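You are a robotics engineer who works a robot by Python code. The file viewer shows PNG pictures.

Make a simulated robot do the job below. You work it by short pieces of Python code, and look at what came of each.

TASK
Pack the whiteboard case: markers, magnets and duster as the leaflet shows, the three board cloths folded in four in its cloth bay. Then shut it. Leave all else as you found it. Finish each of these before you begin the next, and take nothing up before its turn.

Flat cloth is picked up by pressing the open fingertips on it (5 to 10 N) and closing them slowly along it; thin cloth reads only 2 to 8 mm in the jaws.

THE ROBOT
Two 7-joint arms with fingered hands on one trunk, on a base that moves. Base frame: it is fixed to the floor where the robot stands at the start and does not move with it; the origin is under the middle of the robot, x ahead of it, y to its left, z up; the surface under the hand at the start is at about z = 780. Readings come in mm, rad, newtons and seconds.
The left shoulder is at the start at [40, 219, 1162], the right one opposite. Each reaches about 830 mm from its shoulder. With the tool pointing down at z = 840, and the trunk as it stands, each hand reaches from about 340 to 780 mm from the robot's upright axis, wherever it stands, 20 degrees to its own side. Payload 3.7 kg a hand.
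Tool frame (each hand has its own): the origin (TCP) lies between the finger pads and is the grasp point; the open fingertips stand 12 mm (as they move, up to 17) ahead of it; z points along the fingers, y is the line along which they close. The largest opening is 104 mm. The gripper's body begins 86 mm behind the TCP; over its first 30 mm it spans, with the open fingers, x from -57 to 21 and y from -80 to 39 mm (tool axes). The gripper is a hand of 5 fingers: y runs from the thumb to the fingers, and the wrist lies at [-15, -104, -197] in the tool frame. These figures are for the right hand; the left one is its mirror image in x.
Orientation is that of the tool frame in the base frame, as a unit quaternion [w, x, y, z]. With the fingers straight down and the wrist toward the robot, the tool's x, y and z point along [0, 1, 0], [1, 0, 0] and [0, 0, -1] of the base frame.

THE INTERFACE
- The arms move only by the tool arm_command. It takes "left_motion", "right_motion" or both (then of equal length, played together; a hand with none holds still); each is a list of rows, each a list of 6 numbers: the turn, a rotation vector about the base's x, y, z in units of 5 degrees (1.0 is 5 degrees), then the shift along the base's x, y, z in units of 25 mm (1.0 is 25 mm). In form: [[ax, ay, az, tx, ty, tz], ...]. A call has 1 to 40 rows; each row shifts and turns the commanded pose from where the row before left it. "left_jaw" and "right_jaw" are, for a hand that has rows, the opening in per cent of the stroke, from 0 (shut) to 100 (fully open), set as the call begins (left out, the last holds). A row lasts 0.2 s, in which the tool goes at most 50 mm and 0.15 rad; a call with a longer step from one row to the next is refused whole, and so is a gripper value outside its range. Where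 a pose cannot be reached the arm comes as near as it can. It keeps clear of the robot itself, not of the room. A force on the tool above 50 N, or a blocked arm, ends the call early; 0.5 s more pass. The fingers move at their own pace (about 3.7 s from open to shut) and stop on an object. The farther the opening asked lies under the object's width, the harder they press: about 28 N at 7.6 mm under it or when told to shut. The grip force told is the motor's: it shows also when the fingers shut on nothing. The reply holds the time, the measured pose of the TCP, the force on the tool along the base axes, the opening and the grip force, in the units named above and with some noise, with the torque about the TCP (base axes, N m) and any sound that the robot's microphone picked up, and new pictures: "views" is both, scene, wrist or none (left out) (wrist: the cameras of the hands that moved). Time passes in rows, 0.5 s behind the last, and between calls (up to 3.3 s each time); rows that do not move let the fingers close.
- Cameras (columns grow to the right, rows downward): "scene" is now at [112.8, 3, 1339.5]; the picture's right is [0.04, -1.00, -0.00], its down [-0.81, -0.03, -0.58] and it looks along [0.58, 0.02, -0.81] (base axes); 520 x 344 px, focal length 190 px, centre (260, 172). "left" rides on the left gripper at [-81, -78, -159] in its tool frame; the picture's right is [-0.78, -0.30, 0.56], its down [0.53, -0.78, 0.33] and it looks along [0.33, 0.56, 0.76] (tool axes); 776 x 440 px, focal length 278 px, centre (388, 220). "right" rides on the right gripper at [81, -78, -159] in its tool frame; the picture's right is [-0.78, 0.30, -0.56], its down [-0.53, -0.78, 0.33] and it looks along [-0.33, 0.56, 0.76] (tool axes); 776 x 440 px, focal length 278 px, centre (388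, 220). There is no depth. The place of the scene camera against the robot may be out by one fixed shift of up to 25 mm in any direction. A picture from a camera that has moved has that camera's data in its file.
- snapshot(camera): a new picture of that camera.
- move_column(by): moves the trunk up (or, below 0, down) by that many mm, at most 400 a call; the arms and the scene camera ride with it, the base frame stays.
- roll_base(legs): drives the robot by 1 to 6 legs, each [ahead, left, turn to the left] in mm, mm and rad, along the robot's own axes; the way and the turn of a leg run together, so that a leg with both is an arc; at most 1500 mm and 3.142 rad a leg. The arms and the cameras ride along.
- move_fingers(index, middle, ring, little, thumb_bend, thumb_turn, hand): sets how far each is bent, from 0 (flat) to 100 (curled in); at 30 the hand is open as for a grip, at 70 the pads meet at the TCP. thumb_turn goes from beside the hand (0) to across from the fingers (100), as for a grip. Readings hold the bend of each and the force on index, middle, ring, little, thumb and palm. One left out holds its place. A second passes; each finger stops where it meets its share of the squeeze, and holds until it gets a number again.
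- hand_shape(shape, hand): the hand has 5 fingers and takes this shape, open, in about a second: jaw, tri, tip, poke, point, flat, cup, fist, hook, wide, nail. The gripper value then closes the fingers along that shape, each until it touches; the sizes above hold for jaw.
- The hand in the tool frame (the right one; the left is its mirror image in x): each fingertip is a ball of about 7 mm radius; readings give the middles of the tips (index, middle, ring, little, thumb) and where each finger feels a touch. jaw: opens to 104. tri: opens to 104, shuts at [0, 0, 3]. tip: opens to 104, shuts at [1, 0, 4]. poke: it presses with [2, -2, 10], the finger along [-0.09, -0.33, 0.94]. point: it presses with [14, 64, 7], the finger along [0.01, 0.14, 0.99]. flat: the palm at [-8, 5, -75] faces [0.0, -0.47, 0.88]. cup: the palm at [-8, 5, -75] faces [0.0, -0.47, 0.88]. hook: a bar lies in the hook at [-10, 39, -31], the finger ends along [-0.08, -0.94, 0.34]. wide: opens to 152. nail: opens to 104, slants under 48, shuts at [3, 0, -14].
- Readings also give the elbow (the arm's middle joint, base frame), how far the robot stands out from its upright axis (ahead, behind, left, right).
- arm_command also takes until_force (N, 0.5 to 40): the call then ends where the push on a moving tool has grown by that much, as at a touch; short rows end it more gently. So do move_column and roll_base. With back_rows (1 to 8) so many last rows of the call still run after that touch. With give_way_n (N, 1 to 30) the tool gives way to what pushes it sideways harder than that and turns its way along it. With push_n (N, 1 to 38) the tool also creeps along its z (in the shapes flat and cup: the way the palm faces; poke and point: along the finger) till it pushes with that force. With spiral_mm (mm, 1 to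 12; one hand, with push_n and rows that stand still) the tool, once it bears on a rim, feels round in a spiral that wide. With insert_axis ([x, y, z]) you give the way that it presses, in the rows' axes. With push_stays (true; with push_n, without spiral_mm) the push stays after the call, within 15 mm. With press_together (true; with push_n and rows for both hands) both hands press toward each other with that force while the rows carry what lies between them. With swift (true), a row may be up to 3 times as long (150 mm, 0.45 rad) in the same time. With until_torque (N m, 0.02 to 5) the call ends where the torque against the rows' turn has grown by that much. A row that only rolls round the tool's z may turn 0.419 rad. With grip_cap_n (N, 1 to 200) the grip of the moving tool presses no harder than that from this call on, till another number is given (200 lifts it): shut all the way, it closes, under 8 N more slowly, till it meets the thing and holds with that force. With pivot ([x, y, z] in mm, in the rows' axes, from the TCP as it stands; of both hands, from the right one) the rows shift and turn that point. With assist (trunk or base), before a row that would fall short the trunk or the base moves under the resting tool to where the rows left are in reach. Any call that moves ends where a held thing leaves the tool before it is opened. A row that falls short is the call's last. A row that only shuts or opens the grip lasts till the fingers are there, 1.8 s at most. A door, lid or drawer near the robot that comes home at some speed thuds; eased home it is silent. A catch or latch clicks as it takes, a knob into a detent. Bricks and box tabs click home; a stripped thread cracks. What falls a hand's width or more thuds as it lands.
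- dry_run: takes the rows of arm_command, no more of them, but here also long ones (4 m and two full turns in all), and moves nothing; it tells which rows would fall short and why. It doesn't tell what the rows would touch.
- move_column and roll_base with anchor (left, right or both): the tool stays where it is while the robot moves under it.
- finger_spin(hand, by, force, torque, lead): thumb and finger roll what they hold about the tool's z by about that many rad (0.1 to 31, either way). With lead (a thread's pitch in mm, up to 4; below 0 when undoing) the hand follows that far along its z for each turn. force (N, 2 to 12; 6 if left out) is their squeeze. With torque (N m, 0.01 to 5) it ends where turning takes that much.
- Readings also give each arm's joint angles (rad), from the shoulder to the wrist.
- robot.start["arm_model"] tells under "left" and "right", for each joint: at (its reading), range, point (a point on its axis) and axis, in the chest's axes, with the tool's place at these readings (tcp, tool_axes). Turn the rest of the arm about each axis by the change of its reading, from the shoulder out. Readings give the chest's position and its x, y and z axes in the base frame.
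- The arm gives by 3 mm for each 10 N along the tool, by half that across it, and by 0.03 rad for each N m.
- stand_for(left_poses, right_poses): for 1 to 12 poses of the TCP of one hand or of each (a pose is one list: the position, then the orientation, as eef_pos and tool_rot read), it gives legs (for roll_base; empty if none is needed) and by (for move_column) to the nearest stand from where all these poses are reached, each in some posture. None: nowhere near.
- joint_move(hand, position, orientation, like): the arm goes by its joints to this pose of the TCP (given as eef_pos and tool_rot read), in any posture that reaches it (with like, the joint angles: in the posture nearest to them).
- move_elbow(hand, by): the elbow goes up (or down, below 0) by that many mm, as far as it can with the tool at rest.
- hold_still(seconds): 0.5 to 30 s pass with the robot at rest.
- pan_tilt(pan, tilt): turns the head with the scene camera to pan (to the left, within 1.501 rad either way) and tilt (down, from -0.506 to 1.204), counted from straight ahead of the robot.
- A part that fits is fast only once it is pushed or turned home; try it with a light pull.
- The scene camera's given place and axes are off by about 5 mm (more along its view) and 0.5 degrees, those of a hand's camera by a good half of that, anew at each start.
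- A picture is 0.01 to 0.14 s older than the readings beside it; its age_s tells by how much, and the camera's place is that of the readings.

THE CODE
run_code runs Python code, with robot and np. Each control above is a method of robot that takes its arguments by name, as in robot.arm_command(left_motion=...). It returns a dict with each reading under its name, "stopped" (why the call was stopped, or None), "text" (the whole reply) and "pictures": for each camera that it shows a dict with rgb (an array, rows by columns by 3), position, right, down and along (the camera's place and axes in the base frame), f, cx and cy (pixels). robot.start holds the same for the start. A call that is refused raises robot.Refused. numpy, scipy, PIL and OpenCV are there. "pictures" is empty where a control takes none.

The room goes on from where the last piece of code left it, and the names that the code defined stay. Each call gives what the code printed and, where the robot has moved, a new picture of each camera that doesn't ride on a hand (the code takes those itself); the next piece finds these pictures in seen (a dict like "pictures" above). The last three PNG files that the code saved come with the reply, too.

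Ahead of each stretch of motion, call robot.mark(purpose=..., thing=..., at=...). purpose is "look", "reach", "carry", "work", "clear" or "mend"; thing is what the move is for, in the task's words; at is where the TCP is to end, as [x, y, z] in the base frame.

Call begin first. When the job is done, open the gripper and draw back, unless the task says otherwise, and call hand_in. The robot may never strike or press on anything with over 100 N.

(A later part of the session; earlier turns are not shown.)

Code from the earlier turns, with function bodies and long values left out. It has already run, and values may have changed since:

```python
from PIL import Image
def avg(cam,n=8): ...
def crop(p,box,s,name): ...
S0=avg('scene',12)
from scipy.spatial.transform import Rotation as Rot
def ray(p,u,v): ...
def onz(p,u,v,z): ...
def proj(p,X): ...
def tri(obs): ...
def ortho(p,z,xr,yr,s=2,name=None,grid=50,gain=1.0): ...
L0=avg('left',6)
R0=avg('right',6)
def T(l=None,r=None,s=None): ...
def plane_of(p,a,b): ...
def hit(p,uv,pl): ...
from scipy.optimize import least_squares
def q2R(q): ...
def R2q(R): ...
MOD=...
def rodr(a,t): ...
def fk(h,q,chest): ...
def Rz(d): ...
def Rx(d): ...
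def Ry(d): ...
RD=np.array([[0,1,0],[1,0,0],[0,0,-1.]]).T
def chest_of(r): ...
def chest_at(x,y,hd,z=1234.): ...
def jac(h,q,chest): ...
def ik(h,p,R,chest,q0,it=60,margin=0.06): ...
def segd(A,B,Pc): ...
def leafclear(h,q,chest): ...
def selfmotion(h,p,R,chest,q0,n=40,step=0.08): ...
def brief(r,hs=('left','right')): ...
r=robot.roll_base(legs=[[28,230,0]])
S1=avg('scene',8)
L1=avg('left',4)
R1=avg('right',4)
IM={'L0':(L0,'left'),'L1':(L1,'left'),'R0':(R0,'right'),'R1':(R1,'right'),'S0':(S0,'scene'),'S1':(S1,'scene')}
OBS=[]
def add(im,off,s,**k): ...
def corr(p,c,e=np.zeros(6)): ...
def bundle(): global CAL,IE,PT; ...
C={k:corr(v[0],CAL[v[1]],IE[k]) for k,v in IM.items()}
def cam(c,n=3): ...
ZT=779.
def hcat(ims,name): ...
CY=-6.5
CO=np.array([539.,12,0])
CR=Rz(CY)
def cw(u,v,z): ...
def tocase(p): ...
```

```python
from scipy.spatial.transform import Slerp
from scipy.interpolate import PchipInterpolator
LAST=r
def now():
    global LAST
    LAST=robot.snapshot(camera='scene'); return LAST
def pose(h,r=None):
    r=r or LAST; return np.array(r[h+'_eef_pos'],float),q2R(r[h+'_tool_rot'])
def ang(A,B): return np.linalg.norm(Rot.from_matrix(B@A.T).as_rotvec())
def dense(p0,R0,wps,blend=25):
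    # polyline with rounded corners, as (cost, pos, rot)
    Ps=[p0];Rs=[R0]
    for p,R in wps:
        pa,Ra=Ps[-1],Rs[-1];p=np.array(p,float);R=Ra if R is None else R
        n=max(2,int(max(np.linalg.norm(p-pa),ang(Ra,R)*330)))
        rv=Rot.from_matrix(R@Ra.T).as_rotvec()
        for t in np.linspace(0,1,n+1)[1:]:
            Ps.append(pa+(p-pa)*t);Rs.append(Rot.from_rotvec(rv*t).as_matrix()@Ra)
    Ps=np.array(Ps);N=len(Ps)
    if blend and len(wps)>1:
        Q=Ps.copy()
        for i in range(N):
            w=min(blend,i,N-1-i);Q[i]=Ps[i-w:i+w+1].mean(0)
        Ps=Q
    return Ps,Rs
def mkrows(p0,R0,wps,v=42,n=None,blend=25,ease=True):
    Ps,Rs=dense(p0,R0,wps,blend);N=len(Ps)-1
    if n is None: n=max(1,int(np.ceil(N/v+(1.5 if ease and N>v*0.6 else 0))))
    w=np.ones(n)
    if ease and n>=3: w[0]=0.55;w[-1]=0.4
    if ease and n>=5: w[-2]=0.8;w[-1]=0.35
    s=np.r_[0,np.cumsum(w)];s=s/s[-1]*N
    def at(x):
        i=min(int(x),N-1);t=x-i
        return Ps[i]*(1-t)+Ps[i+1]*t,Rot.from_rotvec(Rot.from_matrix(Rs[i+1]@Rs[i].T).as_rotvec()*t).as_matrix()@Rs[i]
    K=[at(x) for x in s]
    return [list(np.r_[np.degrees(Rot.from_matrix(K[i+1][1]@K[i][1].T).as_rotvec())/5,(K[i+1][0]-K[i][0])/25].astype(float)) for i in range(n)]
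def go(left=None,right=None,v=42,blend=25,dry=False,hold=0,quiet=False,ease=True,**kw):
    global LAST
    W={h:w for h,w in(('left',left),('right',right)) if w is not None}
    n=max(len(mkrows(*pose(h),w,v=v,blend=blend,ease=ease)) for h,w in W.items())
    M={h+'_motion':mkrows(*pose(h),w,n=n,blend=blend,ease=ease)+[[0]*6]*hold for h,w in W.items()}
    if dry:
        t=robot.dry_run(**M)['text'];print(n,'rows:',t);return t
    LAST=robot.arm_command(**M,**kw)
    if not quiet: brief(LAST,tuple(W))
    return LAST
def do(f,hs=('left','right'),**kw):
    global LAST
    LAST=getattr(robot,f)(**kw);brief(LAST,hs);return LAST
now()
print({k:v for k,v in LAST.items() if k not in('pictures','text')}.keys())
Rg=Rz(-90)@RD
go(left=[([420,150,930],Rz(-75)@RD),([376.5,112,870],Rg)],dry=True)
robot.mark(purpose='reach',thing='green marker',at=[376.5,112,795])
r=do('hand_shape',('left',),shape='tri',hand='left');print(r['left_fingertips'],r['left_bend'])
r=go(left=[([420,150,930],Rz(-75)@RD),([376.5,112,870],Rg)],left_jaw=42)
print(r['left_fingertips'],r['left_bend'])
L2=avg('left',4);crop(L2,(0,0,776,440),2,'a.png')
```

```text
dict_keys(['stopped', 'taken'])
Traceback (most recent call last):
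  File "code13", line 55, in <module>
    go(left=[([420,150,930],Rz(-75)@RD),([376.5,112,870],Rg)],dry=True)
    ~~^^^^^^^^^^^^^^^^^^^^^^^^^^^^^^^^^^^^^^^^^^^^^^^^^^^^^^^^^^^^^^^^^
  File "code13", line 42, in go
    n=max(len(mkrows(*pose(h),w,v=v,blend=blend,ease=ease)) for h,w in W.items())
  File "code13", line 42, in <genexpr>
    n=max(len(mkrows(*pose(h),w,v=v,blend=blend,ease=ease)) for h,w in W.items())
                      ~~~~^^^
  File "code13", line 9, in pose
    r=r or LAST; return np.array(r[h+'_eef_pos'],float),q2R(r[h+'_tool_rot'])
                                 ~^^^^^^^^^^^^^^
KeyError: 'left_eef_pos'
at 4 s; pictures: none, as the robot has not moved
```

```python
LAST=r; print(LAST['left_eef_pos'])
Rg=Rz(-90)@RD
t=go(left=[([420,150,930],Rz(-75)@RD),([376.5,112,870],Rg)],dry=True)
assert t.startswith('every')
robot.mark(purpose='reach',thing='green marker',at=[376.5,112,795])
r=do('hand_shape',('left',),shape='tri',hand='left');print(r['left_fingertips'],r['left_bend'])
r=go(left=[([420,150,930],Rz(-75)@RD),([376.5,112,870],Rg)],left_jaw=42)
print(r['left_fingertips'],r['left_bend'])
L2=avg('left',4);crop(L2,(0,0,776,440),2,'a.png')
```

```text
[599.9, 369.1, 1047.5]
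14 rows: every row is in reach
left fingertips at the last pose, as now bent (base frame): [[369.0, 53.0, 869.0], [386.0, 52.0, 868.0], [403.0, 51.0, 872.0], [418.0, 54.0, 891.0], [375.0, 170.0, 870.0]]
t=4.7 stopped=None base=[25.4, 236.6, 0.002] chest=[31.0, 230.0, 1232.4]
 left pos=[599.7, 367.9, 1047.9] F=[0.1, -0.1, 0.0] w=102.2 gf=0.0 ff=[0.1, 0.0, 0.0, 0.0, 0.0, 0.0] elbow=[325.1, 560.1, 1083.1] q=[0.991, 0.393, -0.672, 1.712, 0.525, -1.735, 0.679]
[[-8.8, 57.9, 2.8], [9.3, 58.3, 4.3], [25.5, -7.1, -53.7], [36.3, -8.5, -55.9], [-0.5, -58.6, 1.9]] [31.0, 30.0, 93.0, 93.0, 30.0, 97.0]
t=8.6 stopped=None base=[25.4, 236.6, 0.002] chest=[30.3, 229.2, 1232.0]
 left pos=[375.8, 112.6, 872.1] F=[0.2, 0.0, -0.1] w=44.1 gf=0.0 ff=[0.0, 0.1, 0.0, 0.1, 0.0, 0.1] elbow=[282.1, 481.0, 999.8] q=[0.717, 0.155, -1.121, 1.723, 0.944, -1.26, -0.337]
 extra: {"left joints allow a turn about the tool's z of": [1.92, -1.396]}
[[-9.4, 29.1, 3.4], [8.9, 28.7, 3.3], [25.1, -6.6, -54.5], [35.6, -8.0, -62.3], [-0.2, -29.0, 3.4]] [53.0, 53.0, 95.0, 96.0, 53.0, 100.0]
at 9 s; pictures: scene, a.png
```

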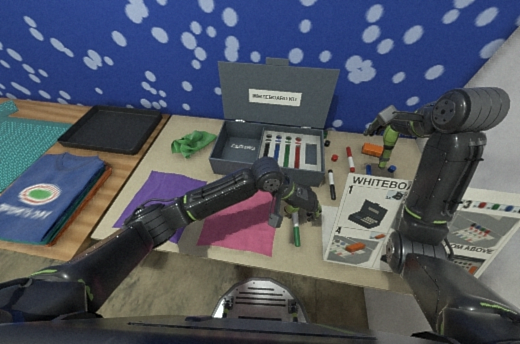

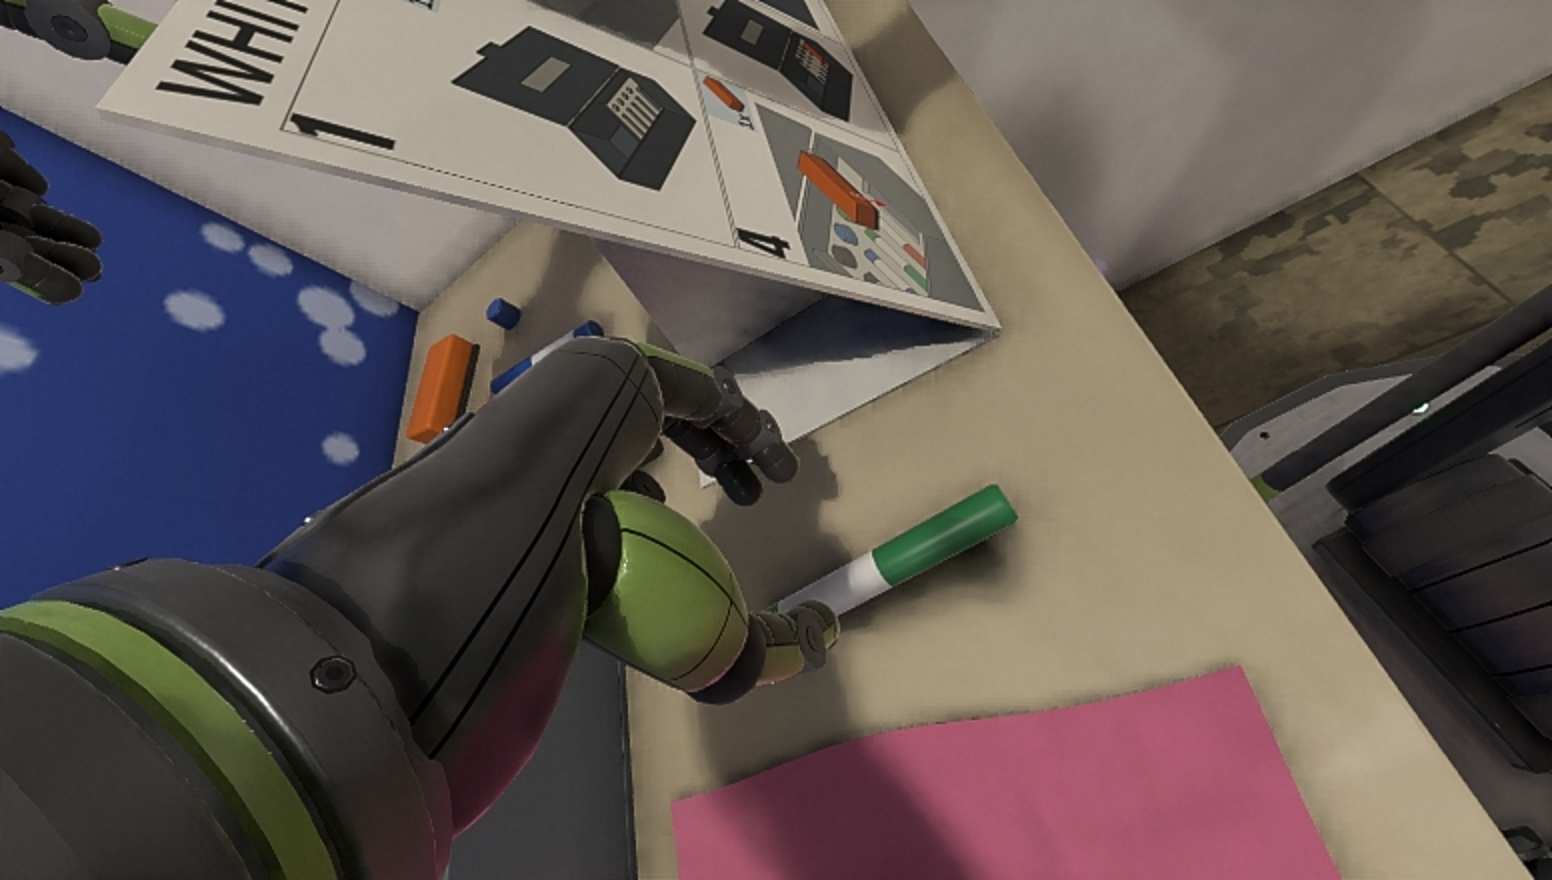

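```python
L2c=corr(L2,CAL['left'])
ortho(L2c,788,(290,460),(70,160),6,'a.png',grid=10)
print(pose('left'))
print(Rot.from_matrix(pose('left')[1]@Rg.T).as_rotvec()*57.3)
# leaflet rectified
TLf=PT['leafTL'];
BLf=onz(L2c,1000/2,329/2,780);print('leaf BL',BLf, tri([(L2c,97/2,108/2),(C['S1'],160+1142/6,50+741/6),(C['R1'],305/2,738/2)]))
crop(corr(avg('scene',8),CAL['scene']),(440,170,520,290),9,'b.png')
```

```text
(array([375.8, 112.6, 872.1]), array([[ 1., -0., -0.],
       [ 0., -1.,  0.],
       [-0., -0., -1.]]))
[ 0.3  0.1 -0. ]
leaf BL [270.7  29.6 780. ] (array([ 419. ,   17. , 1044.3]), [1.7, 0.8, 1.9])
at 9 s; pictures: a.png, b.png
```

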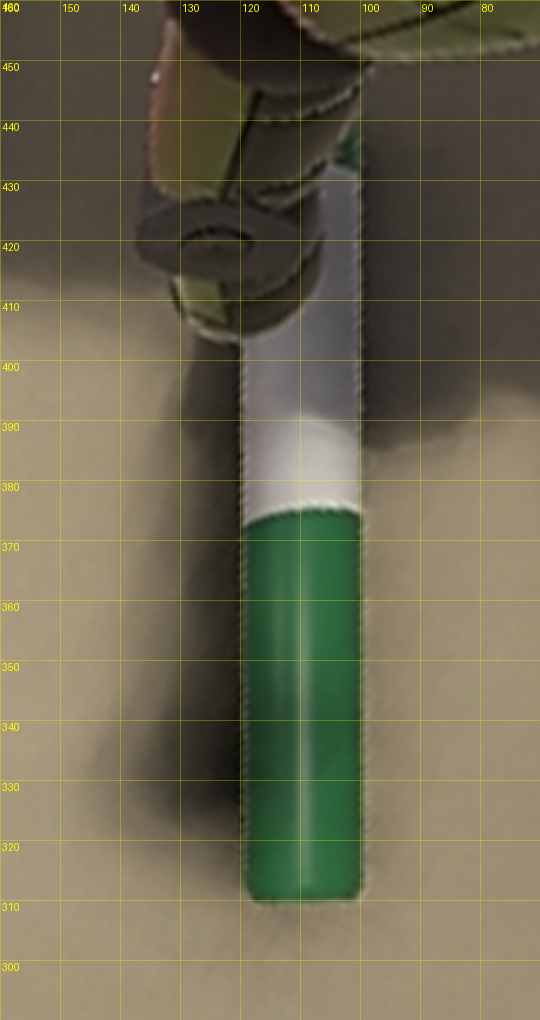

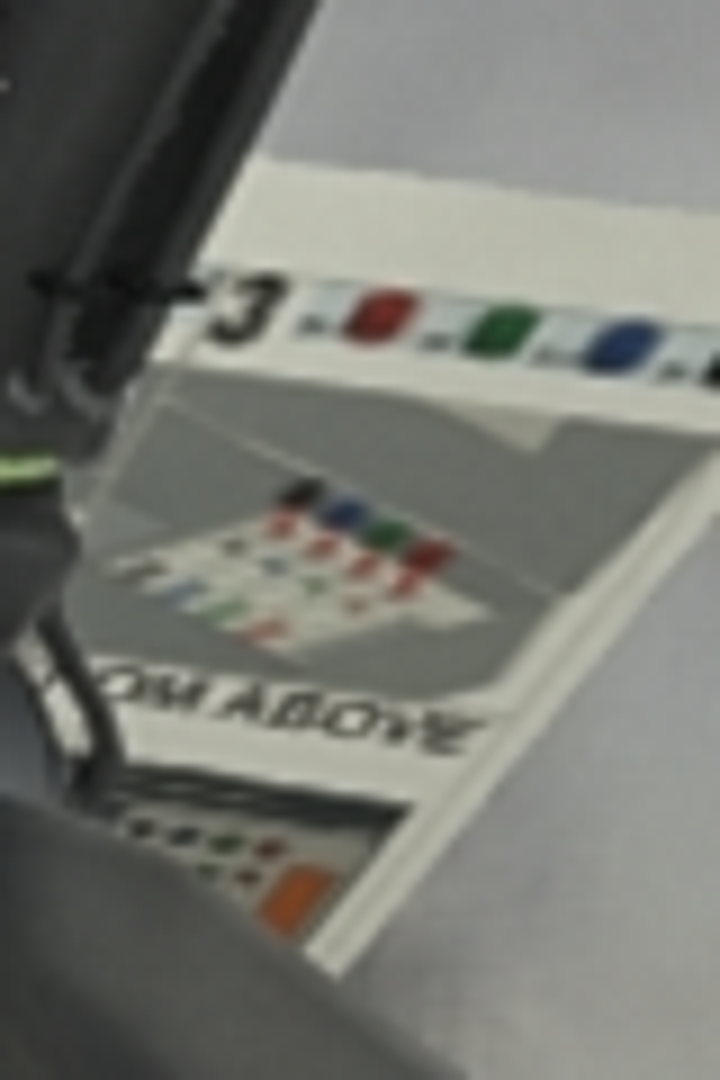

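```python
r=go(left=[([378,110,805],Rg)],left_jaw=32,quiet=True)
r=go(left=[([378,110,792.5],Rg)],until_force=4)
r=robot.arm_command(left_motion=[[0]*6],left_jaw=0,grip_cap_n=10);LAST=r;brief(r,('left',));print(r['left_fingertips'])
L3=avg('left',4);crop(L3,(250,130,620,400),4,'a.png')
```

```text
t=10.8 stopped=None base=[25.4, 236.6, 0.002] chest=[30.1, 229.3, 1232.1]
 left pos=[377.5, 109.3, 793.6] F=[0.5, -0.3, 2.2] w=32.5 gf=0.0 ff=[1.3, 0.7, 0.0, 0.1, 0.0, 0.0] elbow=[258.0, 478.0, 979.9] q=[0.621, 0.147, -1.171, 1.545, 0.904, -1.075, -0.485]
 extra: {'left_touch': [[-13.3, 23.6, 12.1], [12.6, 21.8, 11.7], None, None, None], "left joints allow a turn about the tool's z of": [1.571, -1.396]}
t=12.4 stopped=None base=[25.4, 236.6, 0.002] chest=[30.0, 229.4, 1232.0]
 left pos=[377.6, 110.0, 793.9] F=[0.3, 0.9, 3.3] w=11.5 gf=9.8 ff=[5.0, 5.6, 0.0, 0.0, 13.9, 0.0] elbow=[258.0, 478.0, 979.9] q=[0.623, 0.147, -1.173, 1.545, 0.904, -1.079, -0.483]
 extra: {'left_mean force': [0.13, 0.88, 3.65], 'left_touch': [[-7.9, 7.2, 4.1], [7.2, 7.0, 4.2], None, None, [-1.5, -13.1, 4.8]], 'right_mean force': [0.1, -0.26, 0.09], "left joints allow a turn about the tool's z of": [1.571, -1.396]}
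[[-7.2, 11.7, 4.1], [7.4, 12.4, 3.6], [25.3, -7.0, -61.2], [36.2, -7.6, -67.3], [0.4, -15.8, 3.0]]
at 12 s; pictures: scene, a.png
```

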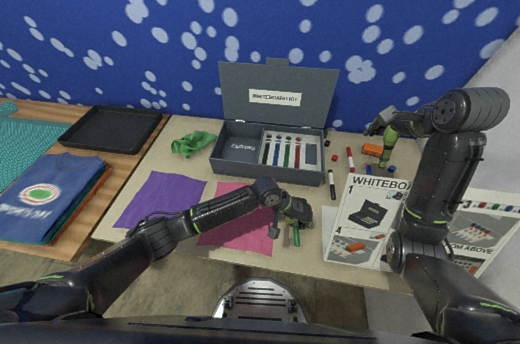

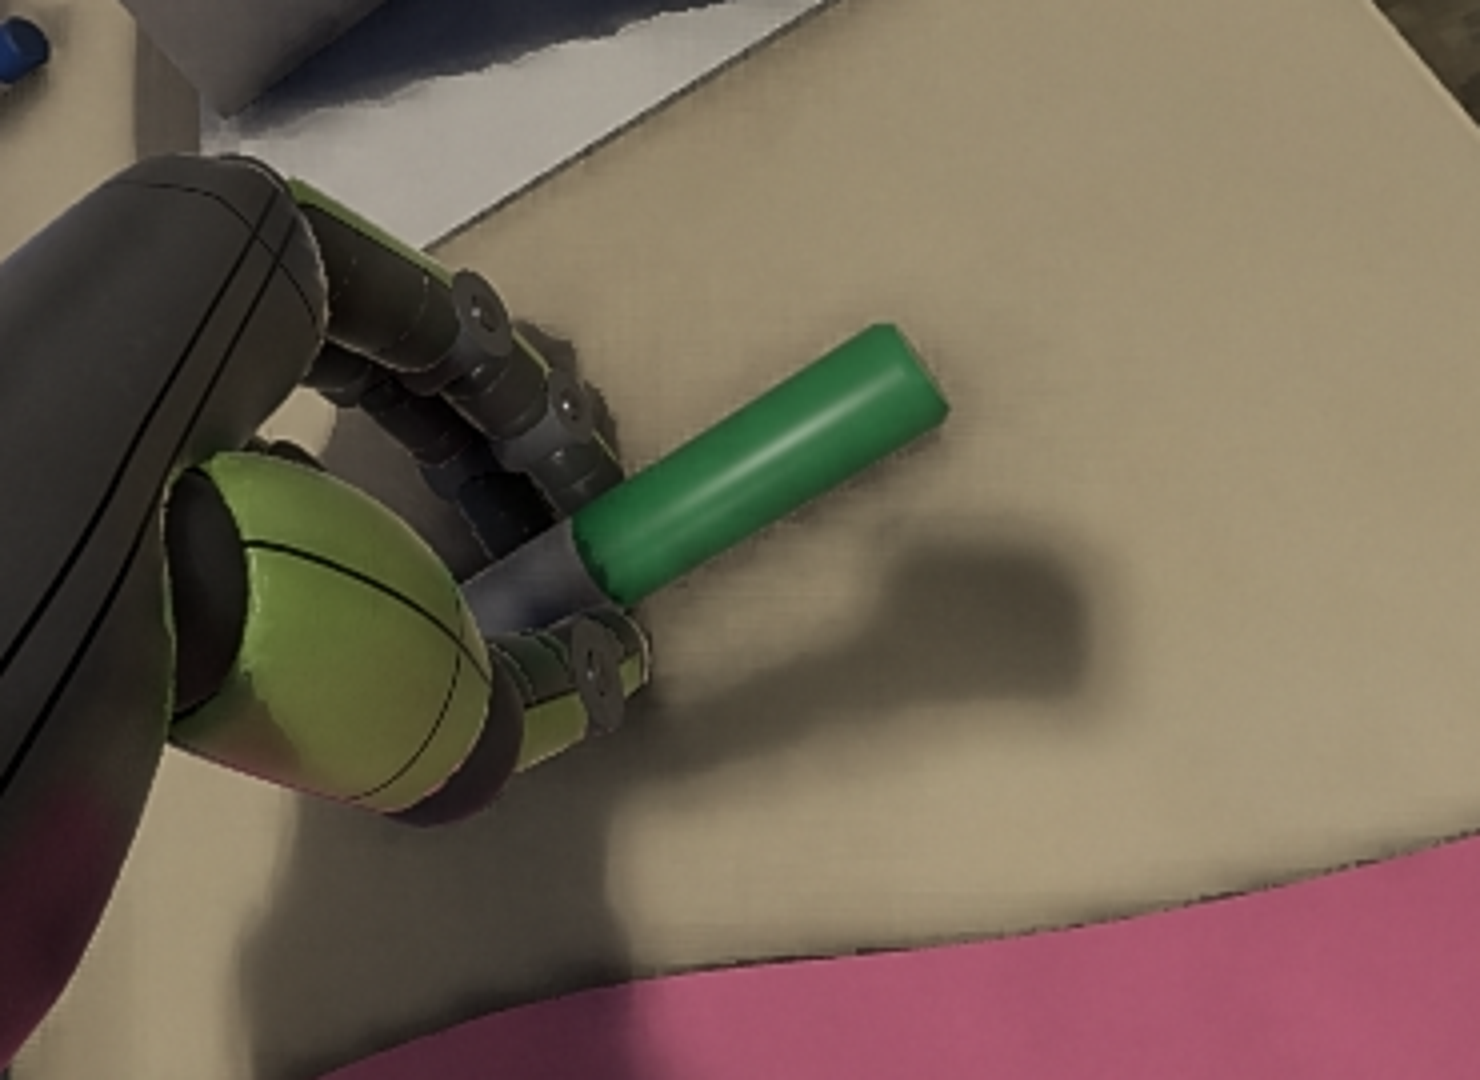

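```python
L3c=corr(L3,CAL['left'])
def tc(X): return CR.T@(np.asarray(X,float)-CO)
g1,e=tri([(C['R1'],512/2,727/2),(C['R0'],68/2,458/2),(L3c,250+222/4,130+120/4)]);print('gusset foot',g1,e,tc(g1))
plg=(CR[:,1],CR[:,1]@g1)
print('gusset edge',tc(hit(L2c,(592/2,238/2),plg)),tc(hit(L3c,(250+140/4,130+20/4),plg)))
print('gusset2',tc(onz(C['R0'],570/2,742/2,783)),'stand corner',tc(PT['stand']),tc(onz(C['R0'],700/2,790/2,781)))
print('leaf',tc([419,17,1044.3]),tc([270.7,29.6,780]))
for k in('lidTL','lidTR','tabTL','tabTR','lTL','lBL','lBR','cBLt','cBRt','mg','mk','mr','dus'):print(k,tc(PT[k]))
print('wall',tc(onz(C['R0'],515/2,0,ZT)),tc(onz(C['R0'],880/2,352/2,ZT)),tc(onz(C['S1'],540/3,348/3,ZT)))
print('table front',tc(onz(C['S1'],280/3,717/3,ZT)),tc(onz(C['S1'],1230/3,884/3,ZT)),tc(onz(L2c,910/2,0,ZT)),tc(onz(L2c,1530/2,850/2,ZT)))
print('right wall',tc(onz(C['S1'],1095/3,870/3,0)),tc(onz(C['S1'],1105/3,960/3,0)),tc(onz(C['R1'],950/2,680/2,ZT)))
R2=avg('right',3);crop(R2,(0,0,776,440),2,'a.png')
crop(avg('scene',6),(230,140,350,260),10,'b.png')
```

```text
gusset foot [439.7 -70.7 784.7] [2.5, 1.3, 1.6] [-89.3 -93.4 784.7]
gusset edge [-124.   -93.4  903.8] [-100.3  -93.4  822.7]
gusset2 [ -89.7 -345.   783. ] stand corner [-77.   -9.5 778.5] [ -79.1 -430.5  781. ]
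leaf [-119.8   -8.6 1044.3] [-268.6  -12.9  780. ]
lidTL [ 271.9  425.7 1102.5]
lidTR [ 271.4   -1.6 1101.8]
tabTL [ 274.   250.8 1123.8]
tabTR [ 280.9  175.1 1122.1]
lTL [ 254.2  312.5 1017. ]
lBL [242.7 311.8 969.1]
lBR [240.2 111.4 970.4]
cBLt [221.1 424.3 880.9]
cBRt [221.7  -0.6 879.4]
mg [287.1 -30.6 800. ]
mk [234.1 -41.6 800.9]
mr [152.2 -69.  798.9]
dus [ 209.6 -194.6  778.5]
wall [341.4  13.4 779. ] [ 338.7 -426.3  779. ] [340.  718.3 779. ]
table front [-316.3  750.2  779. ] [-321.1 -245.9  779. ] [-321.  -295.9  779. ] [-318.6  204.8  779. ]
right wall [-220.3 -470.1    0. ] [-373.5 -464.6    0. ] [ 123.8 -455.2  779. ]
at 12 s; pictures: a.png, b.png
```

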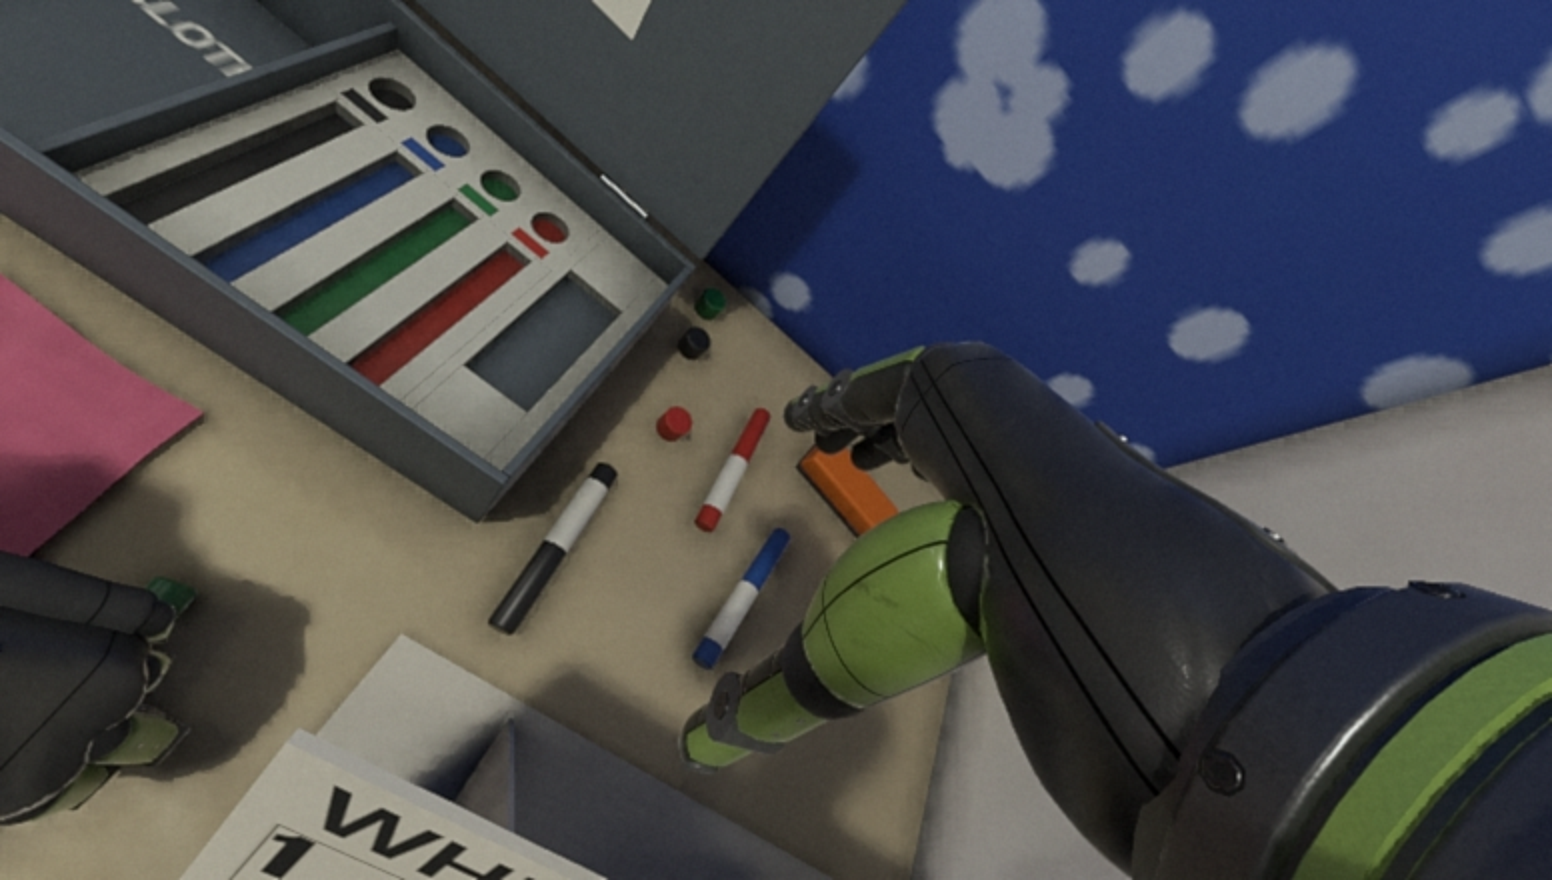

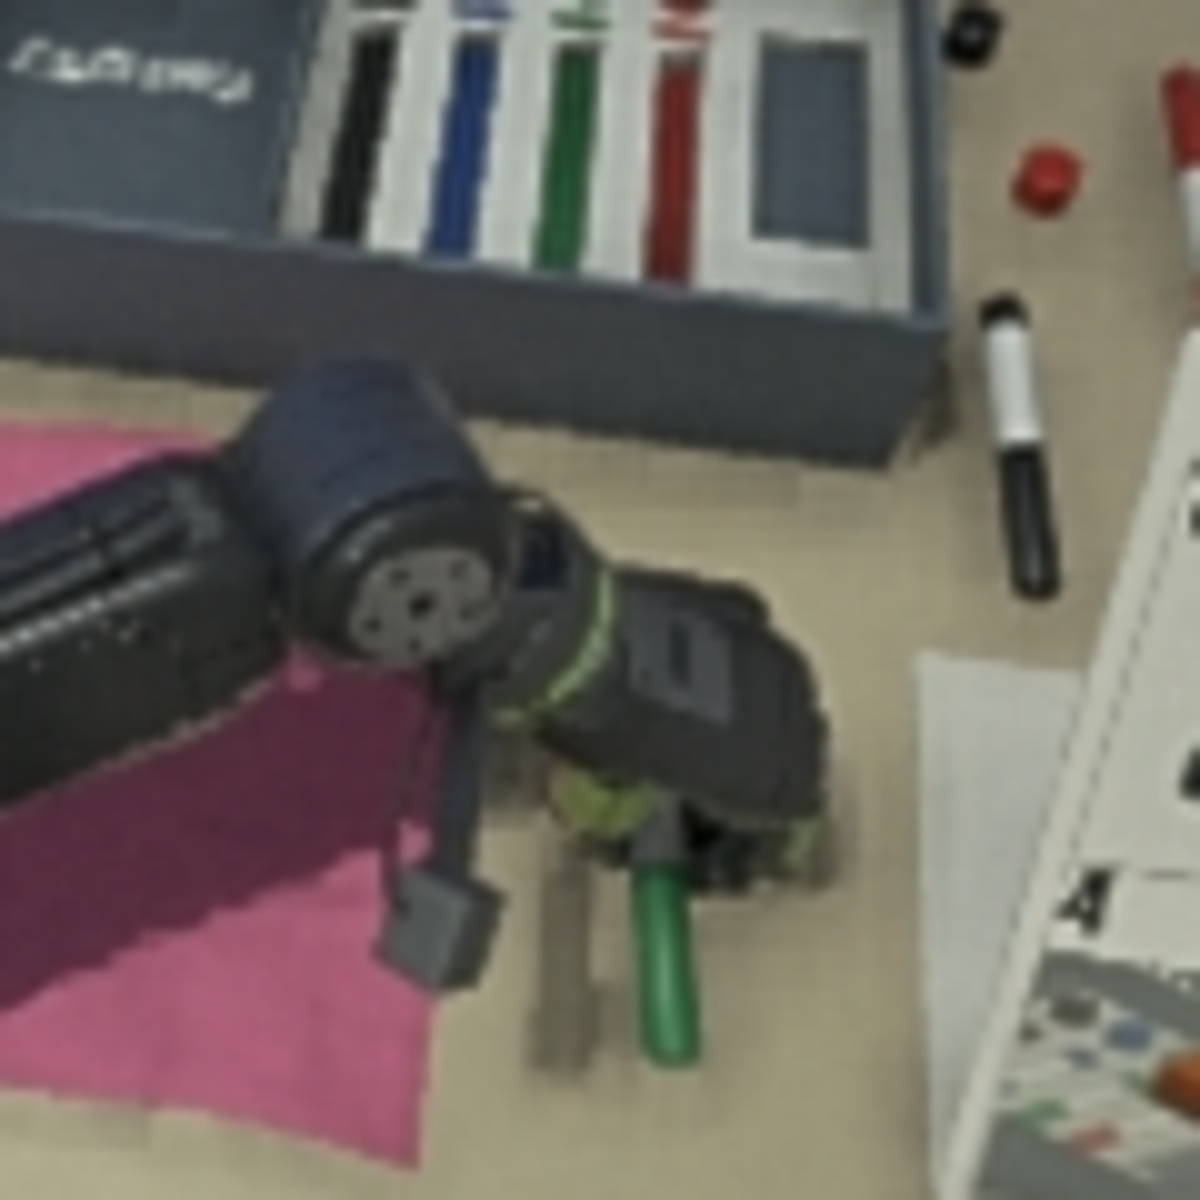

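```python
def sdbox(Pc,c,h,R=None):
    d=Pc-c
    if R is not None:d=d@R
    q=np.abs(d)-h
    return np.linalg.norm(np.maximum(q,0),axis=1)+np.minimum(q.max(1),0)
def slab(u0,z0,u1,z1,v0,v1,t):
    d=np.array([u1-u0,0,z1-z0],float);L=np.linalg.norm(d);d/=L
    return (np.array([(u0+u1)/2,(v0+v1)/2,(z0+z1)/2]),np.array([L/2,abs(v1-v0)/2,t/2]),np.array([d,[0,1,0],np.cross(d,[0,1,0])]).T)
def box(u0,u1,v0,v1,z0,z1): return (np.array([u0+u1,v0+v1,z0+z1])/2,np.array([u1-u0,v1-v0,z1-z0])/2,None)
OB={'leaf':slab(-267,780,-118,1044,-8,-432,7),'gus1':slab(-118,780,-168,960,-90,-97,60),'gus2':slab(-118,780,-168,960,-342,-349,60),
'front':box(0,6,0,428,779,878),'back':box(219,225,0,428,779,879),'rwall':box(0,225,0,5.5,779,878),'lwall':box(0,225,422,428,779,878),'div':box(0,225,245,250,779,863),
'lid':slab(232,882,275,1102,-1,428,6),'tab':slab(275,1102,280,1124,175,251,6),'wallB':box(340,400,-2000,2000,0,2500),'wallR':box(-2000,400,-520,-462,0,2500)}
def handsph(h,w=30):
    a=np.array([0,.602,.799]);W=np.array([-15,-104,-197.])
    S=[(*(W+a*45),36),(*(W+a*80),35),(0,-25,-112,23),(-35,-25,-112,23),(3,3,-92,21),(-17,3,-92,21),(-37,3,-92,21),(8,26,-73,15),(-17,26,-73,15),(-43,24,-75,15),
       (3,-38,-72,20),(0,-30-w/4,-38,13),(0,-14-w*0.4,-14,10),(0,-(w/2+7),3,7.3),
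       (9,29+w/4,-33,10),(-9,30+w/4,-33,10),(8,17+w*0.42,-11,8.5),(-8,17+w*0.42,-11,8.5),(8,w/2+7,3.5,7.3),(-8,w/2+7,3.5,7.3),
       (-26,22,-30,11),(-40,20,-40,11),(-26,0,-40,11),(-38,0,-48,11),(90,-84,-168,26),(50,-80,-160,13)]
    S=np.array(S,float)
    if h=='left':S[:,0]*=-1
    return S
def armsph(h,q,chest):
    p,R,pts,ax=fk(h,q,chest);S=[]
    for t in np.linspace(0,1,7):S.append((*(pts[1]*(1-t)+pts[3]*t),55))
    S+=[(*(pts[3]+ax[3]*s),55) for s in(-20,20)]
    for t in np.linspace(.15,.9,8):S.append((*(pts[3]*(1-t)+pts[5]*t),48))
    S+=[(*(pts[5]+ax[5]*s),42) for s in(-28,0,28)]
    return p,R,np.array(S)
def clear_s(S,ob=None):
    Pc=(S[:,:3]-CO)@CR;best=(1e9,None,None)
    for k,(c,hh,R) in (ob or OB).items():
        d=sdbox(Pc,c,hh,R)-S[:,3];i=d.argmin()
        if d[i]<best[0]:best=(round(float(d[i]),1),k,int(i))
    return best
def hclear(h,p,R,w=30,ob=None):
    S=handsph(h,w);S[:,:3]=S[:,:3]@R.T+p;return clear_s(S,ob)
def aclear(h,q,chest): return clear_s(armsph(h,q,chest)[2])
def simpath(h,q0,p0,R0,wps,chest,blend=25,stepn=8):
    Ps,Rs=dense(p0,R0,wps,blend);q=np.array(q0);Q=[];oks=[]
    for i in list(range(0,len(Ps),stepn))+[len(Ps)-1]:
        q,ok=ik(h,Ps[i],Rs[i],chest,q,it=15,margin=0.01);Q.append(q);oks.append(ok)
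    return np.array(Q),oks
ch=chest_of(LAST)
Q,ok=simpath('left',[0.991,0.393,-0.672,1.712,0.525,-1.735,0.679],np.array([599.7,367.9,1047.9]),RD,[([420,150,930],Rz(-75)@RD),([376.5,112,870],Rg)],ch)
print(Q[-1].round(3).tolist(),fk('left',Q[-1],ch)[2][3],' real [0.717, 0.155, -1.121, 1.723, 0.944, -1.26, -0.337] [282.1, 481.0, 999.8]')
Q,ok=simpath('left',[0.717, 0.155, -1.121, 1.723, 0.944, -1.26, -0.337],np.array([375.8,112.6,872.1]),Rg,[([377.5,109.3,793.6],Rg)],ch)
print(Q[-1].round(3).tolist(),fk('left',Q[-1],ch)[2][3],' real [0.621, 0.147, -1.171, 1.545, 0.904, -1.075, -0.485] [258.0, 478.0, 979.9]')
print(aclear('right',LAST['right_joint angles'],ch),hclear('right',*pose('right'),w=104))
```

```text
[0.718, 0.155, -1.123, 1.705, 0.952, -1.242, -0.352] [ 281.8  480.4 1000.3]  real [0.717, 0.155, -1.121, 1.723, 0.944, -1.26, -0.337] [282.1, 481.0, 999.8]
[0.627, 0.14, -1.17, 1.527, 0.917, -1.077, -0.492] [259.4 475.2 980.9]  real [0.621, 0.147, -1.171, 1.545, 0.904, -1.075, -0.485] [258.0, 478.0, 979.9]
(36.2, 'gus1', 7) (30.1, 'leaf', 13)
at 12 s; pictures: none, as the robot has not moved
```

```python
def HR(psi,roll=0,pitch=0):
    # psi: yaw; roll: lean of the hand's top to the right (-v) about u; pitch: lean of the top toward the robot about v
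    return CR@Rx(roll)@Ry(-pitch)@CR.T@Rz(psi)@RD
SL={'red':95.5,'green':137.5,'blue':179.5,'black':221.3}
def P3(x,y,z): return np.array([x,y,z],float)
def seqs():
    S={}
    Rk=HR(86.2,6);Rs=HR(83.5,0,-5);Rsk=HR(83.5,14,-5)
    S['start']=[(P3(525,-38,930),Rk)]
    S['kpick']=[(P3(525,-38,793),Rk)]
    S['kplace']=[(P3(525,-42,930),Rk),(cw(56,221,930),Rsk),(cw(56,221,860),Rsk)]
    Rr=HR(-94.7);Rb=HR(-103.4)
    S['rpick']=[(cw(56,221,930),Rsk),(cw(80,60,945),HR(0)),(P3(684,-142,900),Rr),(P3(684,-142,793),Rr)]
    S['rplace']=[(P3(684,-142,900),Rr),(cw(90,-10,945),HR(-10)),(cw(82,95,930),Rs),(cw(82,95,860),Rs)]
    S['bpick']=[(cw(82,95,930),Rs),(cw(80,-30,945),HR(-10)),(P3(600,-198,900),Rb),(P3(600,-198,793),Rb)]
    S['bplace']=[(P3(600,-198,900),Rb),(cw(90,-10,945),HR(-10)),(cw(67,179,930),Rs),(cw(67,179,860),Rs)]
    prev=(cw(67,179,930),Rs);Rm=HR(-6.5)
    for k,p in [('red',P3(682,-74,796)),('black',P3(767,-56,796)),('green',P3(821,-51,796)),('blue',P3(630,-302,796))]:
        S['m'+k]=[prev,(p+[-20,-20,135],Rm),(p+[0,-10,100],Rm),(p,Rm)]
        S['w'+k]=[(p+[0,-10,100],Rm),(cw(175,-40,930),Rm),(cw(175,SL[k],930),Rm),(cw(185.5,SL[k],860),Rm)]
        prev=(cw(175,SL[k],930),Rm)
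    Rd=HR(-18)
    S['dus']=[prev,(cw(175,-40,930),Rm),(P3(733,-262,900),Rd),(P3(733,-262,810),Rd)]
    S['pock']=[(P3(733,-262,900),Rd),(cw(112,-30,950),HR(50)),(cw(112,42,930),HR(83.5)),(cw(112,42,875),HR(83.5))]
    return S
def runseq(ch,q0,S,verbose=True):
    p,R=S['start'][0];q=q0;out=[]
    for k,w in list(S.items())[1:]:
        Q,ok=simpath('right',q,p,R,w,ch,stepn=20)
        cl=[aclear('right',x,ch) for x in Q];m=min(cl)
        lim=np.min(np.minimum(Q-MOD['right']['rng'][:,0],MOD['right']['rng'][:,1]-Q))
        out.append((k,m[0],sum(not o for o in ok),round(lim,2),round(np.abs(np.diff(Q,axis=0)).max(),2)))
        if verbose:print(out[-1],m[1:],Q[-1].round(2).tolist(),fk('right',Q[-1],ch)[2][3].round())
        q=Q[-1];p,R=w[-1]
    return out
S=seqs()
for ub,vb,dh in [(-340,200,0),(-340,280,0),(-340,280,-15)]:
    b=cw(ub,vb,0);ch=chest_at(b[0],b[1],CY+dh,1232);print('STAND',b)
    SM=selfmotion('right',*S['start'][0],ch,np.array([1.5,0.76,-2.0,1.34,2.4,-0.62,-1.5]),step=0.15,n=25)
    ez=np.array([fk('right',q,ch)[2][3][2] for q in SM]);q0=SM[np.abs(ez-1250).argmin()];print(ez.min(),ez.max(),q0.round(2).tolist())
    runseq(ch,q0,S)
```

```text
STAND [223.8 249.2   0. ]
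973.6171851163374 1262.991621926303 [1.93, 1.3, -2.4, 1.98, 2.33, -0.8, -1.49]
('kpick', 18.7, 0, np.float64(0.16), np.float64(0.08)) ('leaf', 13) [1.42, 1.09, -2.29, 1.7, 2.57, -0.58, -1.91] [ 362. -263. 1196.]
('kplace', 18.7, 0, np.float64(0.14), np.float64(0.08)) ('leaf', 13) [1.45, 0.48, -2.11, 1.62, 2.6, -0.37, -1.34] [ 508. -134. 1188.]
('rpick', -58.2, 31, np.float64(0.01), np.float64(2.3)) ('gus1', 8) [0.44, 0.09, -0.07, 1.32, 2.6, 1.73, -1.67] [387. -15. 955.]
('rplace', -58.3, 37, np.float64(0.01), np.float64(0.1)) ('leaf', 8) [0.33, 0.93, -1.24, 2.1, 2.85, 0.47, -2.99] [ 282. -222. 1041.]
('bpick', -51.5, 37, np.float64(0.01), np.float64(0.11)) ('leaf', 8) [0.32, -0.13, 0.4, 1.57, 2.28, 1.59, -1.95] [357.  48. 939.]
('bplace', -51.3, 37, np.float64(0.01), np.float64(0.09)) ('leaf', 8) [0.3, 0.63, -1.25, 2.1, 2.85, 0.77, -2.99] [ 304. -153.  980.]
('mred', -50.6, 38, np.float64(0.01), np.float64(0.07)) ('leaf', 11) [0.11, -0.01, -0.01, 1.74, 2.85, 1.19, -2.99] [294.  24. 920.]
('wred', -56.0, 20, np.float64(0.01), np.float64(0.07)) ('leaf', 8) [0.3, -0.21, -0.16, 1.7, 2.85, 1.39, -2.99] [357.  82. 943.]
('mblack', -49.4, 20, np.float64(0.01), np.float64(0.07)) ('leaf', 8) [0.38, -0.06, 0.01, 1.39, 2.85, 1.11, -2.99] [377.  30. 947.]
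('wblack', -52.0, 17, np.float64(0.01), np.float64(0.09)) ('leaf', 8) [0.38, -0.34, -0.36, 1.49, 2.72, 1.36, -2.77] [377. 126. 964.]
('mgreen', -51.3, 18, np.float64(0.01), np.float64(0.06)) ('leaf', 5) [0.58, -0.07, 0.05, 1.08, 2.85, 1.02, -2.99] [430.  28. 980.]
('wgreen', -52.1, 20, np.float64(0.01), np.float64(0.11)) ('leaf', 8) [0.33, -0.23, -0.23, 1.65, 2.85, 1.39, -2.93] [363.  90. 947.]
('mblue', -57.2, 31, np.float64(0.01), np.float64(0.06)) ('leaf', 8) [0.09, 0.25, 0.22, 1.55, 2.85, 0.95, -2.99] [276. -60. 930.]
('wblue', -57.5, 28, np.float64(0.01), np.float64(0.06)) ('leaf', 6) [0.35, -0.29, -0.3, 1.58, 2.78, 1.38, -2.85] [369. 108. 955.]
('dus', -56.3, 24, np.float64(0.01), np.float64(0.06)) ('gus1', 8) [0.48, 0.16, 0.27, 1.23, 2.85, 1.06, -2.99] [393. -45. 965.]
('pock', -58.3, 38, np.float64(0.01), np.float64(0.11)) ('gus1', 8) [0.44, 1.08, -1.26, 2.02, 2.85, 0.21, -2.99] [ 283. -251. 1086.]
STAND [232.9 328.7   0. ]
1000.8520329119124 1246.439278326271 [2.05, 1.42, -2.51, 1.81, 2.39, -1.02, -1.69]
('kpick', 14.7, 0, np.float64(0.04), np.float64(0.09)) ('leaf', 13) [1.51, 1.16, -2.42, 1.53, 2.75, -0.77, -2.17] [ 352. -192. 1209.]
('kplace', 14.7, 0, np.float64(0.02), np.float64(0.09)) ('leaf', 13) [1.51, 0.66, -2.2, 1.66, 2.78, -0.47, -1.61] [ 485. -102. 1205.]
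('rpick', 46.1, 0, np.float64(0.01), np.float64(0.93)) ('leaf', 7) [1.27, 0.77, -1.93, 1.27, 0.96, -1.37, 2.33] [ 451. -124. 1155.]
('rplace', 46.1, 0, np.float64(0.31), np.float64(0.12)) ('leaf', 7) [1.41, 0.88, -1.93, 1.59, 2.18, -0.82, -1.23] [ 431. -149. 1192.]
('bpick', 48.3, 0, np.float64(0.29), np.float64(0.12)) ('leaf', 11) [1.33, 0.99, -2.06, 1.47, 0.98, -1.34, 2.47] [ 398. -168. 1179.]
('bplace', 48.3, 0, np.float64(0.3), np.float64(0.12)) ('leaf', 11) [1.45, 0.72, -1.99, 1.68, 2.07, -0.66, -0.97] [ 471. -115. 1194.]
('mred', 38.4, 0, np.float64(0.27), np.float64(0.09)) ('leaf', 12) [1.38, 1.05, -2.15, 1.63, 0.47, -0.5, 1.43] [ 383. -177. 1190.]
('wred', 38.4, 0, np.float64(0.32), np.float64(0.07)) ('leaf', 12) [1.54, 0.7, -2.12, 1.76, 0.64, -0.86, 1.58] [ 476. -113. 1214.]
('mblack', 68.1, 0, np.float64(0.34), np.float64(0.08)) ('rwall', 17) [1.4, 0.8, -2.15, 1.32, 0.78, -0.42, 1.25] [ 450. -132. 1183.]
('wblack', 68.1, 0, np.float64(0.34), np.float64(0.09)) ('rwall', 17) [1.5, 0.36, -2.07, 1.65, 0.7, -1.02, 1.72] [ 536.  -23. 1203.]
('mgreen', 38.0, 0, np.float64(0.4), np.float64(0.09)) ('lid', 19) [1.38, 0.62, -2.16, 1.03, 1.16, -0.35, 0.94] [ 486.  -93. 1172.]
('wgreen', 38.0, 0, np.float64(0.37), np.float64(0.11)) ('lid', 19) [1.51, 0.6, -2.09, 1.74, 0.65, -0.93, 1.63] [ 497.  -87. 1208.]
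('mblue', 9.0, 0, np.float64(0.24), np.float64(0.13)) ('leaf', 12) [1.22, 1.22, -2.02, 1.02, 2.63, -0.29, -0.92] [ 328. -196. 1181.]
('wblue', 9.0, 0, np.float64(0.01), np.float64(0.17)) ('leaf', 12) [1.58, 0.45, -2.18, 1.7, 0.69, -0.93, 1.76] [ 525.  -47. 1224.]
('dus', 68.0, 0, np.float64(0.07), np.float64(0.13)) ('leaf', 10) [1.38, 0.95, -2.21, 0.91, 1.96, -0.25, 0.1] [ 410. -161. 1184.]
('pock', 68.0, 0, np.float64(0.17), np.float64(0.09)) ('leaf', 10) [1.5, 0.94, -2.01, 1.5, 2.31, -0.84, -1.44] [ 418. -160. 1211.]
STAND [232.9 328.7   0. ]
1009.4290228668577 1288.800539738715 [1.74, 0.97, -2.21, 1.6, 2.53, -1.04, -1.76]
('kpick', -6.2, 0, np.float64(0.25), np.float64(0.06)) ('leaf', 13) [1.37, 0.82, -2.17, 1.32, 2.61, -0.92, -2.03] [ 315. -175. 1177.]
('kplace', -6.2, 0, np.float64(0.16), np.float64(0.06)) ('leaf', 13) [1.43, 0.33, -2.07, 1.4, 2.68, -0.66, -1.54] [ 439.  -78. 1180.]
('rpick', -23.3, 39, np.float64(0.01), np.float64(1.25)) ('leaf', 15) [1.49, 0.18, -2.55, 0.92, 1.51, -1.06, 2.23] [ 463.  -45. 1190.]
('rplace', 58.1, 0, np.float64(0.01), np.float64(0.29)) ('rwall', 17) [1.4, 0.48, -1.9, 1.3, 2.26, -0.95, -1.33] [ 406. -114. 1179.]
('bpick', 37.4, 0, np.float64(0.01), np.float64(0.25)) ('leaf', 11) [1.39, 0.57, -2.15, 1.2, 1.09, -1.29, 2.35] [ 383. -133. 1173.]
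('bplace', 37.4, 0, np.float64(0.03), np.float64(0.29)) ('leaf', 11) [1.41, 0.36, -1.93, 1.41, 2.17, -0.8, -1.11] [ 433.  -85. 1178.]
('mred', 33.2, 0, np.float64(0.01), np.float64(0.18)) ('leaf', 12) [1.46, 0.62, -2.25, 1.4, 0.69, -0.39, 1.32] [ 372. -146. 1192.]
('wred', 33.2, 0, np.float64(0.18), np.float64(0.07)) ('leaf', 12) [1.61, 0.28, -2.24, 1.5, 0.82, -0.68, 1.53] [ 450.  -70. 1234.]
('mblack', 67.3, 0, np.float64(0.21), np.float64(0.11)) ('rwall', 17) [1.45, 0.32, -2.36, 0.99, 1.31, -0.27, 0.9] [ 439.  -79. 1183.]
('wblack', 67.3, 0, np.float64(0.19), np.float64(0.11)) ('rwall', 17) [1.57, -0.02, -2.19, 1.38, 0.89, -0.82, 1.64] [ 493.   18. 1223.]
('mgreen', 19.3, 0, np.float64(0.33), np.float64(0.13)) ('leaf', 7) [1.26, 0.15, -2.02, 0.49, 1.76, -0.43, 0.16] [ 457.  -25. 1128.]
('wgreen', 19.3, 0, np.float64(0.24), np.float64(0.14)) ('leaf', 7) [1.58, 0.2, -2.19, 1.48, 0.82, -0.75, 1.56] [ 465.  -47. 1225.]
('mblue', -12.6, 0, np.float64(0.02), np.float64(0.18)) ('leaf', 12) [1.21, 0.8, -1.88, 0.71, 2.4, -0.46, -0.81] [ 314. -167. 1144.]
('wblue', -12.6, 0, np.float64(0.01), np.float64(0.2)) ('leaf', 12) [1.61, 0.07, -2.24, 1.44, 0.86, -0.76, 1.64] [ 483.  -10. 1233.]
('dus', 9.3, 0, np.float64(0.07), np.float64(0.15)) ('leaf', 7) [1.22, 0.43, -1.89, 0.32, 2.17, -0.51, -0.38] [ 405.  -96. 1126.]
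('pock', 9.3, 0, np.float64(0.28), np.float64(0.17)) ('leaf', 7) [1.37, 0.55, -1.78, 1.2, 2.22, -1.04, -1.46] [ 390. -128. 1174.]
at 12 s; pictures: none, as the robot has not moved
```

```python
S=seqs()
Rk=HR(86.2,5,-5)
S['start']=[(P3(530,-38,930),Rk)];S['kpick']=[(P3(530,-38,793),Rk)]
p=P3(630,-302,796);Rm=HR(-6.5)
S['mblue']=[S['mblue'][0],(cw(150,-60,940),HR(-30)),(p+[0,0,100],HR(-70)),(p,HR(-70))]
S['wblue']=[(p+[0,0,100],HR(-70)),(cw(150,-60,940),HR(-30))]+S['wblue'][2:]
for ub,vb,dh in [(-340,280,8),(-340,320,8),(-340,250,12),(-340,300,15),(-320,300,5)]:
    b=cw(ub,vb,0);ch=chest_at(b[0],b[1],CY+dh,1232)
    SM=selfmotion('right',*S['start'][0],ch,np.array([1.5,0.76,-2.0,1.34,2.4,-0.62,-1.5]),step=0.15,n=25)
    ez=np.array([fk('right',q,ch)[2][3][2] for q in SM])
    for zz in (1215,1260):
        q0=SM[np.abs(ez-zz).argmin()]
        o=runseq(ch,q0,S,False);print((ub,vb,dh),b[:2],round(ez[np.abs(ez-zz).argmin()]),' '.join('%s:%d/%d'%(k,c,n) for k,c,n,l,j in o))
```

```text
(-340, 280, 8) [232.9 328.7] 1215 kpick:38/0 kplace:38/0 rpick:55/0 rplace:55/0 bpick:62/0 bplace:67/0 mred:52/0 wred:52/0 mblack:70/0 wblack:70/0 mgreen:30/0 wgreen:30/0 mblue:58/0 wblue:58/0 dus:86/0 pock:86/0
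(-340, 280, 8) [232.9 328.7] 1262 kpick:-22/0 kplace:-58/0 rpick:-58/0 rplace:-58/0 bpick:-49/0 bplace:-51/0 mred:-51/0 wred:-57/0 mblack:-57/0 wblack:-56/0 mgreen:-47/0 wgreen:-56/0 mblue:-53/0 wblue:-58/0 dus:-56/0 pock:-24/0
(-340, 320, 8) [237.4 368.4] 1217 kpick:32/0 kplace:32/0 rpick:55/0 rplace:55/0 bpick:64/0 bplace:69/0 mred:50/0 wred:50/0 mblack:69/0 wblack:69/0 mgreen:33/0 wgreen:33/0 mblue:59/0 wblue:59/0 dus:67/0 pock:67/0
(-340, 320, 8) [237.4 368.4] 1258 kpick:-7/0 kplace:-39/0 rpick:-43/0 rplace:-43/0 bpick:-18/0 bplace:-44/0 mred:-44/0 wred:-37/0 mblack:-37/0 wblack:-38/0 mgreen:-43/0 wgreen:-56/0 mblue:-56/0 wblue:-46/0 dus:-43/0 pock:-10/0
(-340, 250, 12) [229.5 298.9] 1212 kpick:41/0 kplace:38/0 rpick:53/0 rplace:53/0 bpick:61/0 bplace:66/0 mred:61/0 wred:61/0 mblack:71/0 wblack:71/0 mgreen:26/0 wgreen:26/0 mblue:62/0 wblue:62/0 dus:96/0 pock:88/0
(-340, 250, 12) [229.5 298.9] 1259 kpick:18/0 kplace:-4/0 rpick:-20/0 rplace:-20/0 bpick:6/0 bplace:10/0 mred:10/0 wred:7/0 mblack:2/0 wblack:2/0 mgreen:4/0 wgreen:4/0 mblue:12/0 wblue:20/0 dus:20/0 pock:33/0
(-340, 300, 15) [235.1 348.6] 1217 kpick:35/0 kplace:30/0 rpick:52/0 rplace:52/0 bpick:45/0 bplace:65/0 mred:59/0 wred:58/0 mblack:71/0 wblack:71/0 mgreen:27/0 wgreen:27/0 mblue:46/0 wblue:58/0 dus:87/0 pock:75/0
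(-340, 300, 15) [235.1 348.6] 1260 kpick:32/0 kplace:32/0 rpick:53/0 rplace:56/0 bpick:62/0 bplace:62/0 mred:47/0 wred:47/0 mblack:67/0 wblack:67/0 mgreen:36/0 wgreen:36/0 mblue:52/0 wblue:52/0 dus:77/0 pock:77/0
(-320, 300, 5) [255.  346.3] 1214 kpick:37/0 kplace:37/0 rpick:55/0 rplace:55/0 bpick:62/0 bplace:67/0 mred:50/0 wred:50/0 mblack:69/0 wblack:69/0 mgreen:30/0 wgreen:30/0 mblue:59/0 wblue:59/0 dus:81/0 pock:81/0
(-320, 300, 5) [255.  346.3] 1263 kpick:-31/0 kplace:-31/8 rpick:70/47 rplace:80/36 bpick:63/36 bplace:65/39 mred:94/6 wred:100/14 mblack:90/16 wblack:91/25 mgreen:50/27 wgreen:53/25 mblue:115/32 wblue:115/34 dus:107/19 pock:100/6
at 12 s; pictures: none, as the robot has not moved
```

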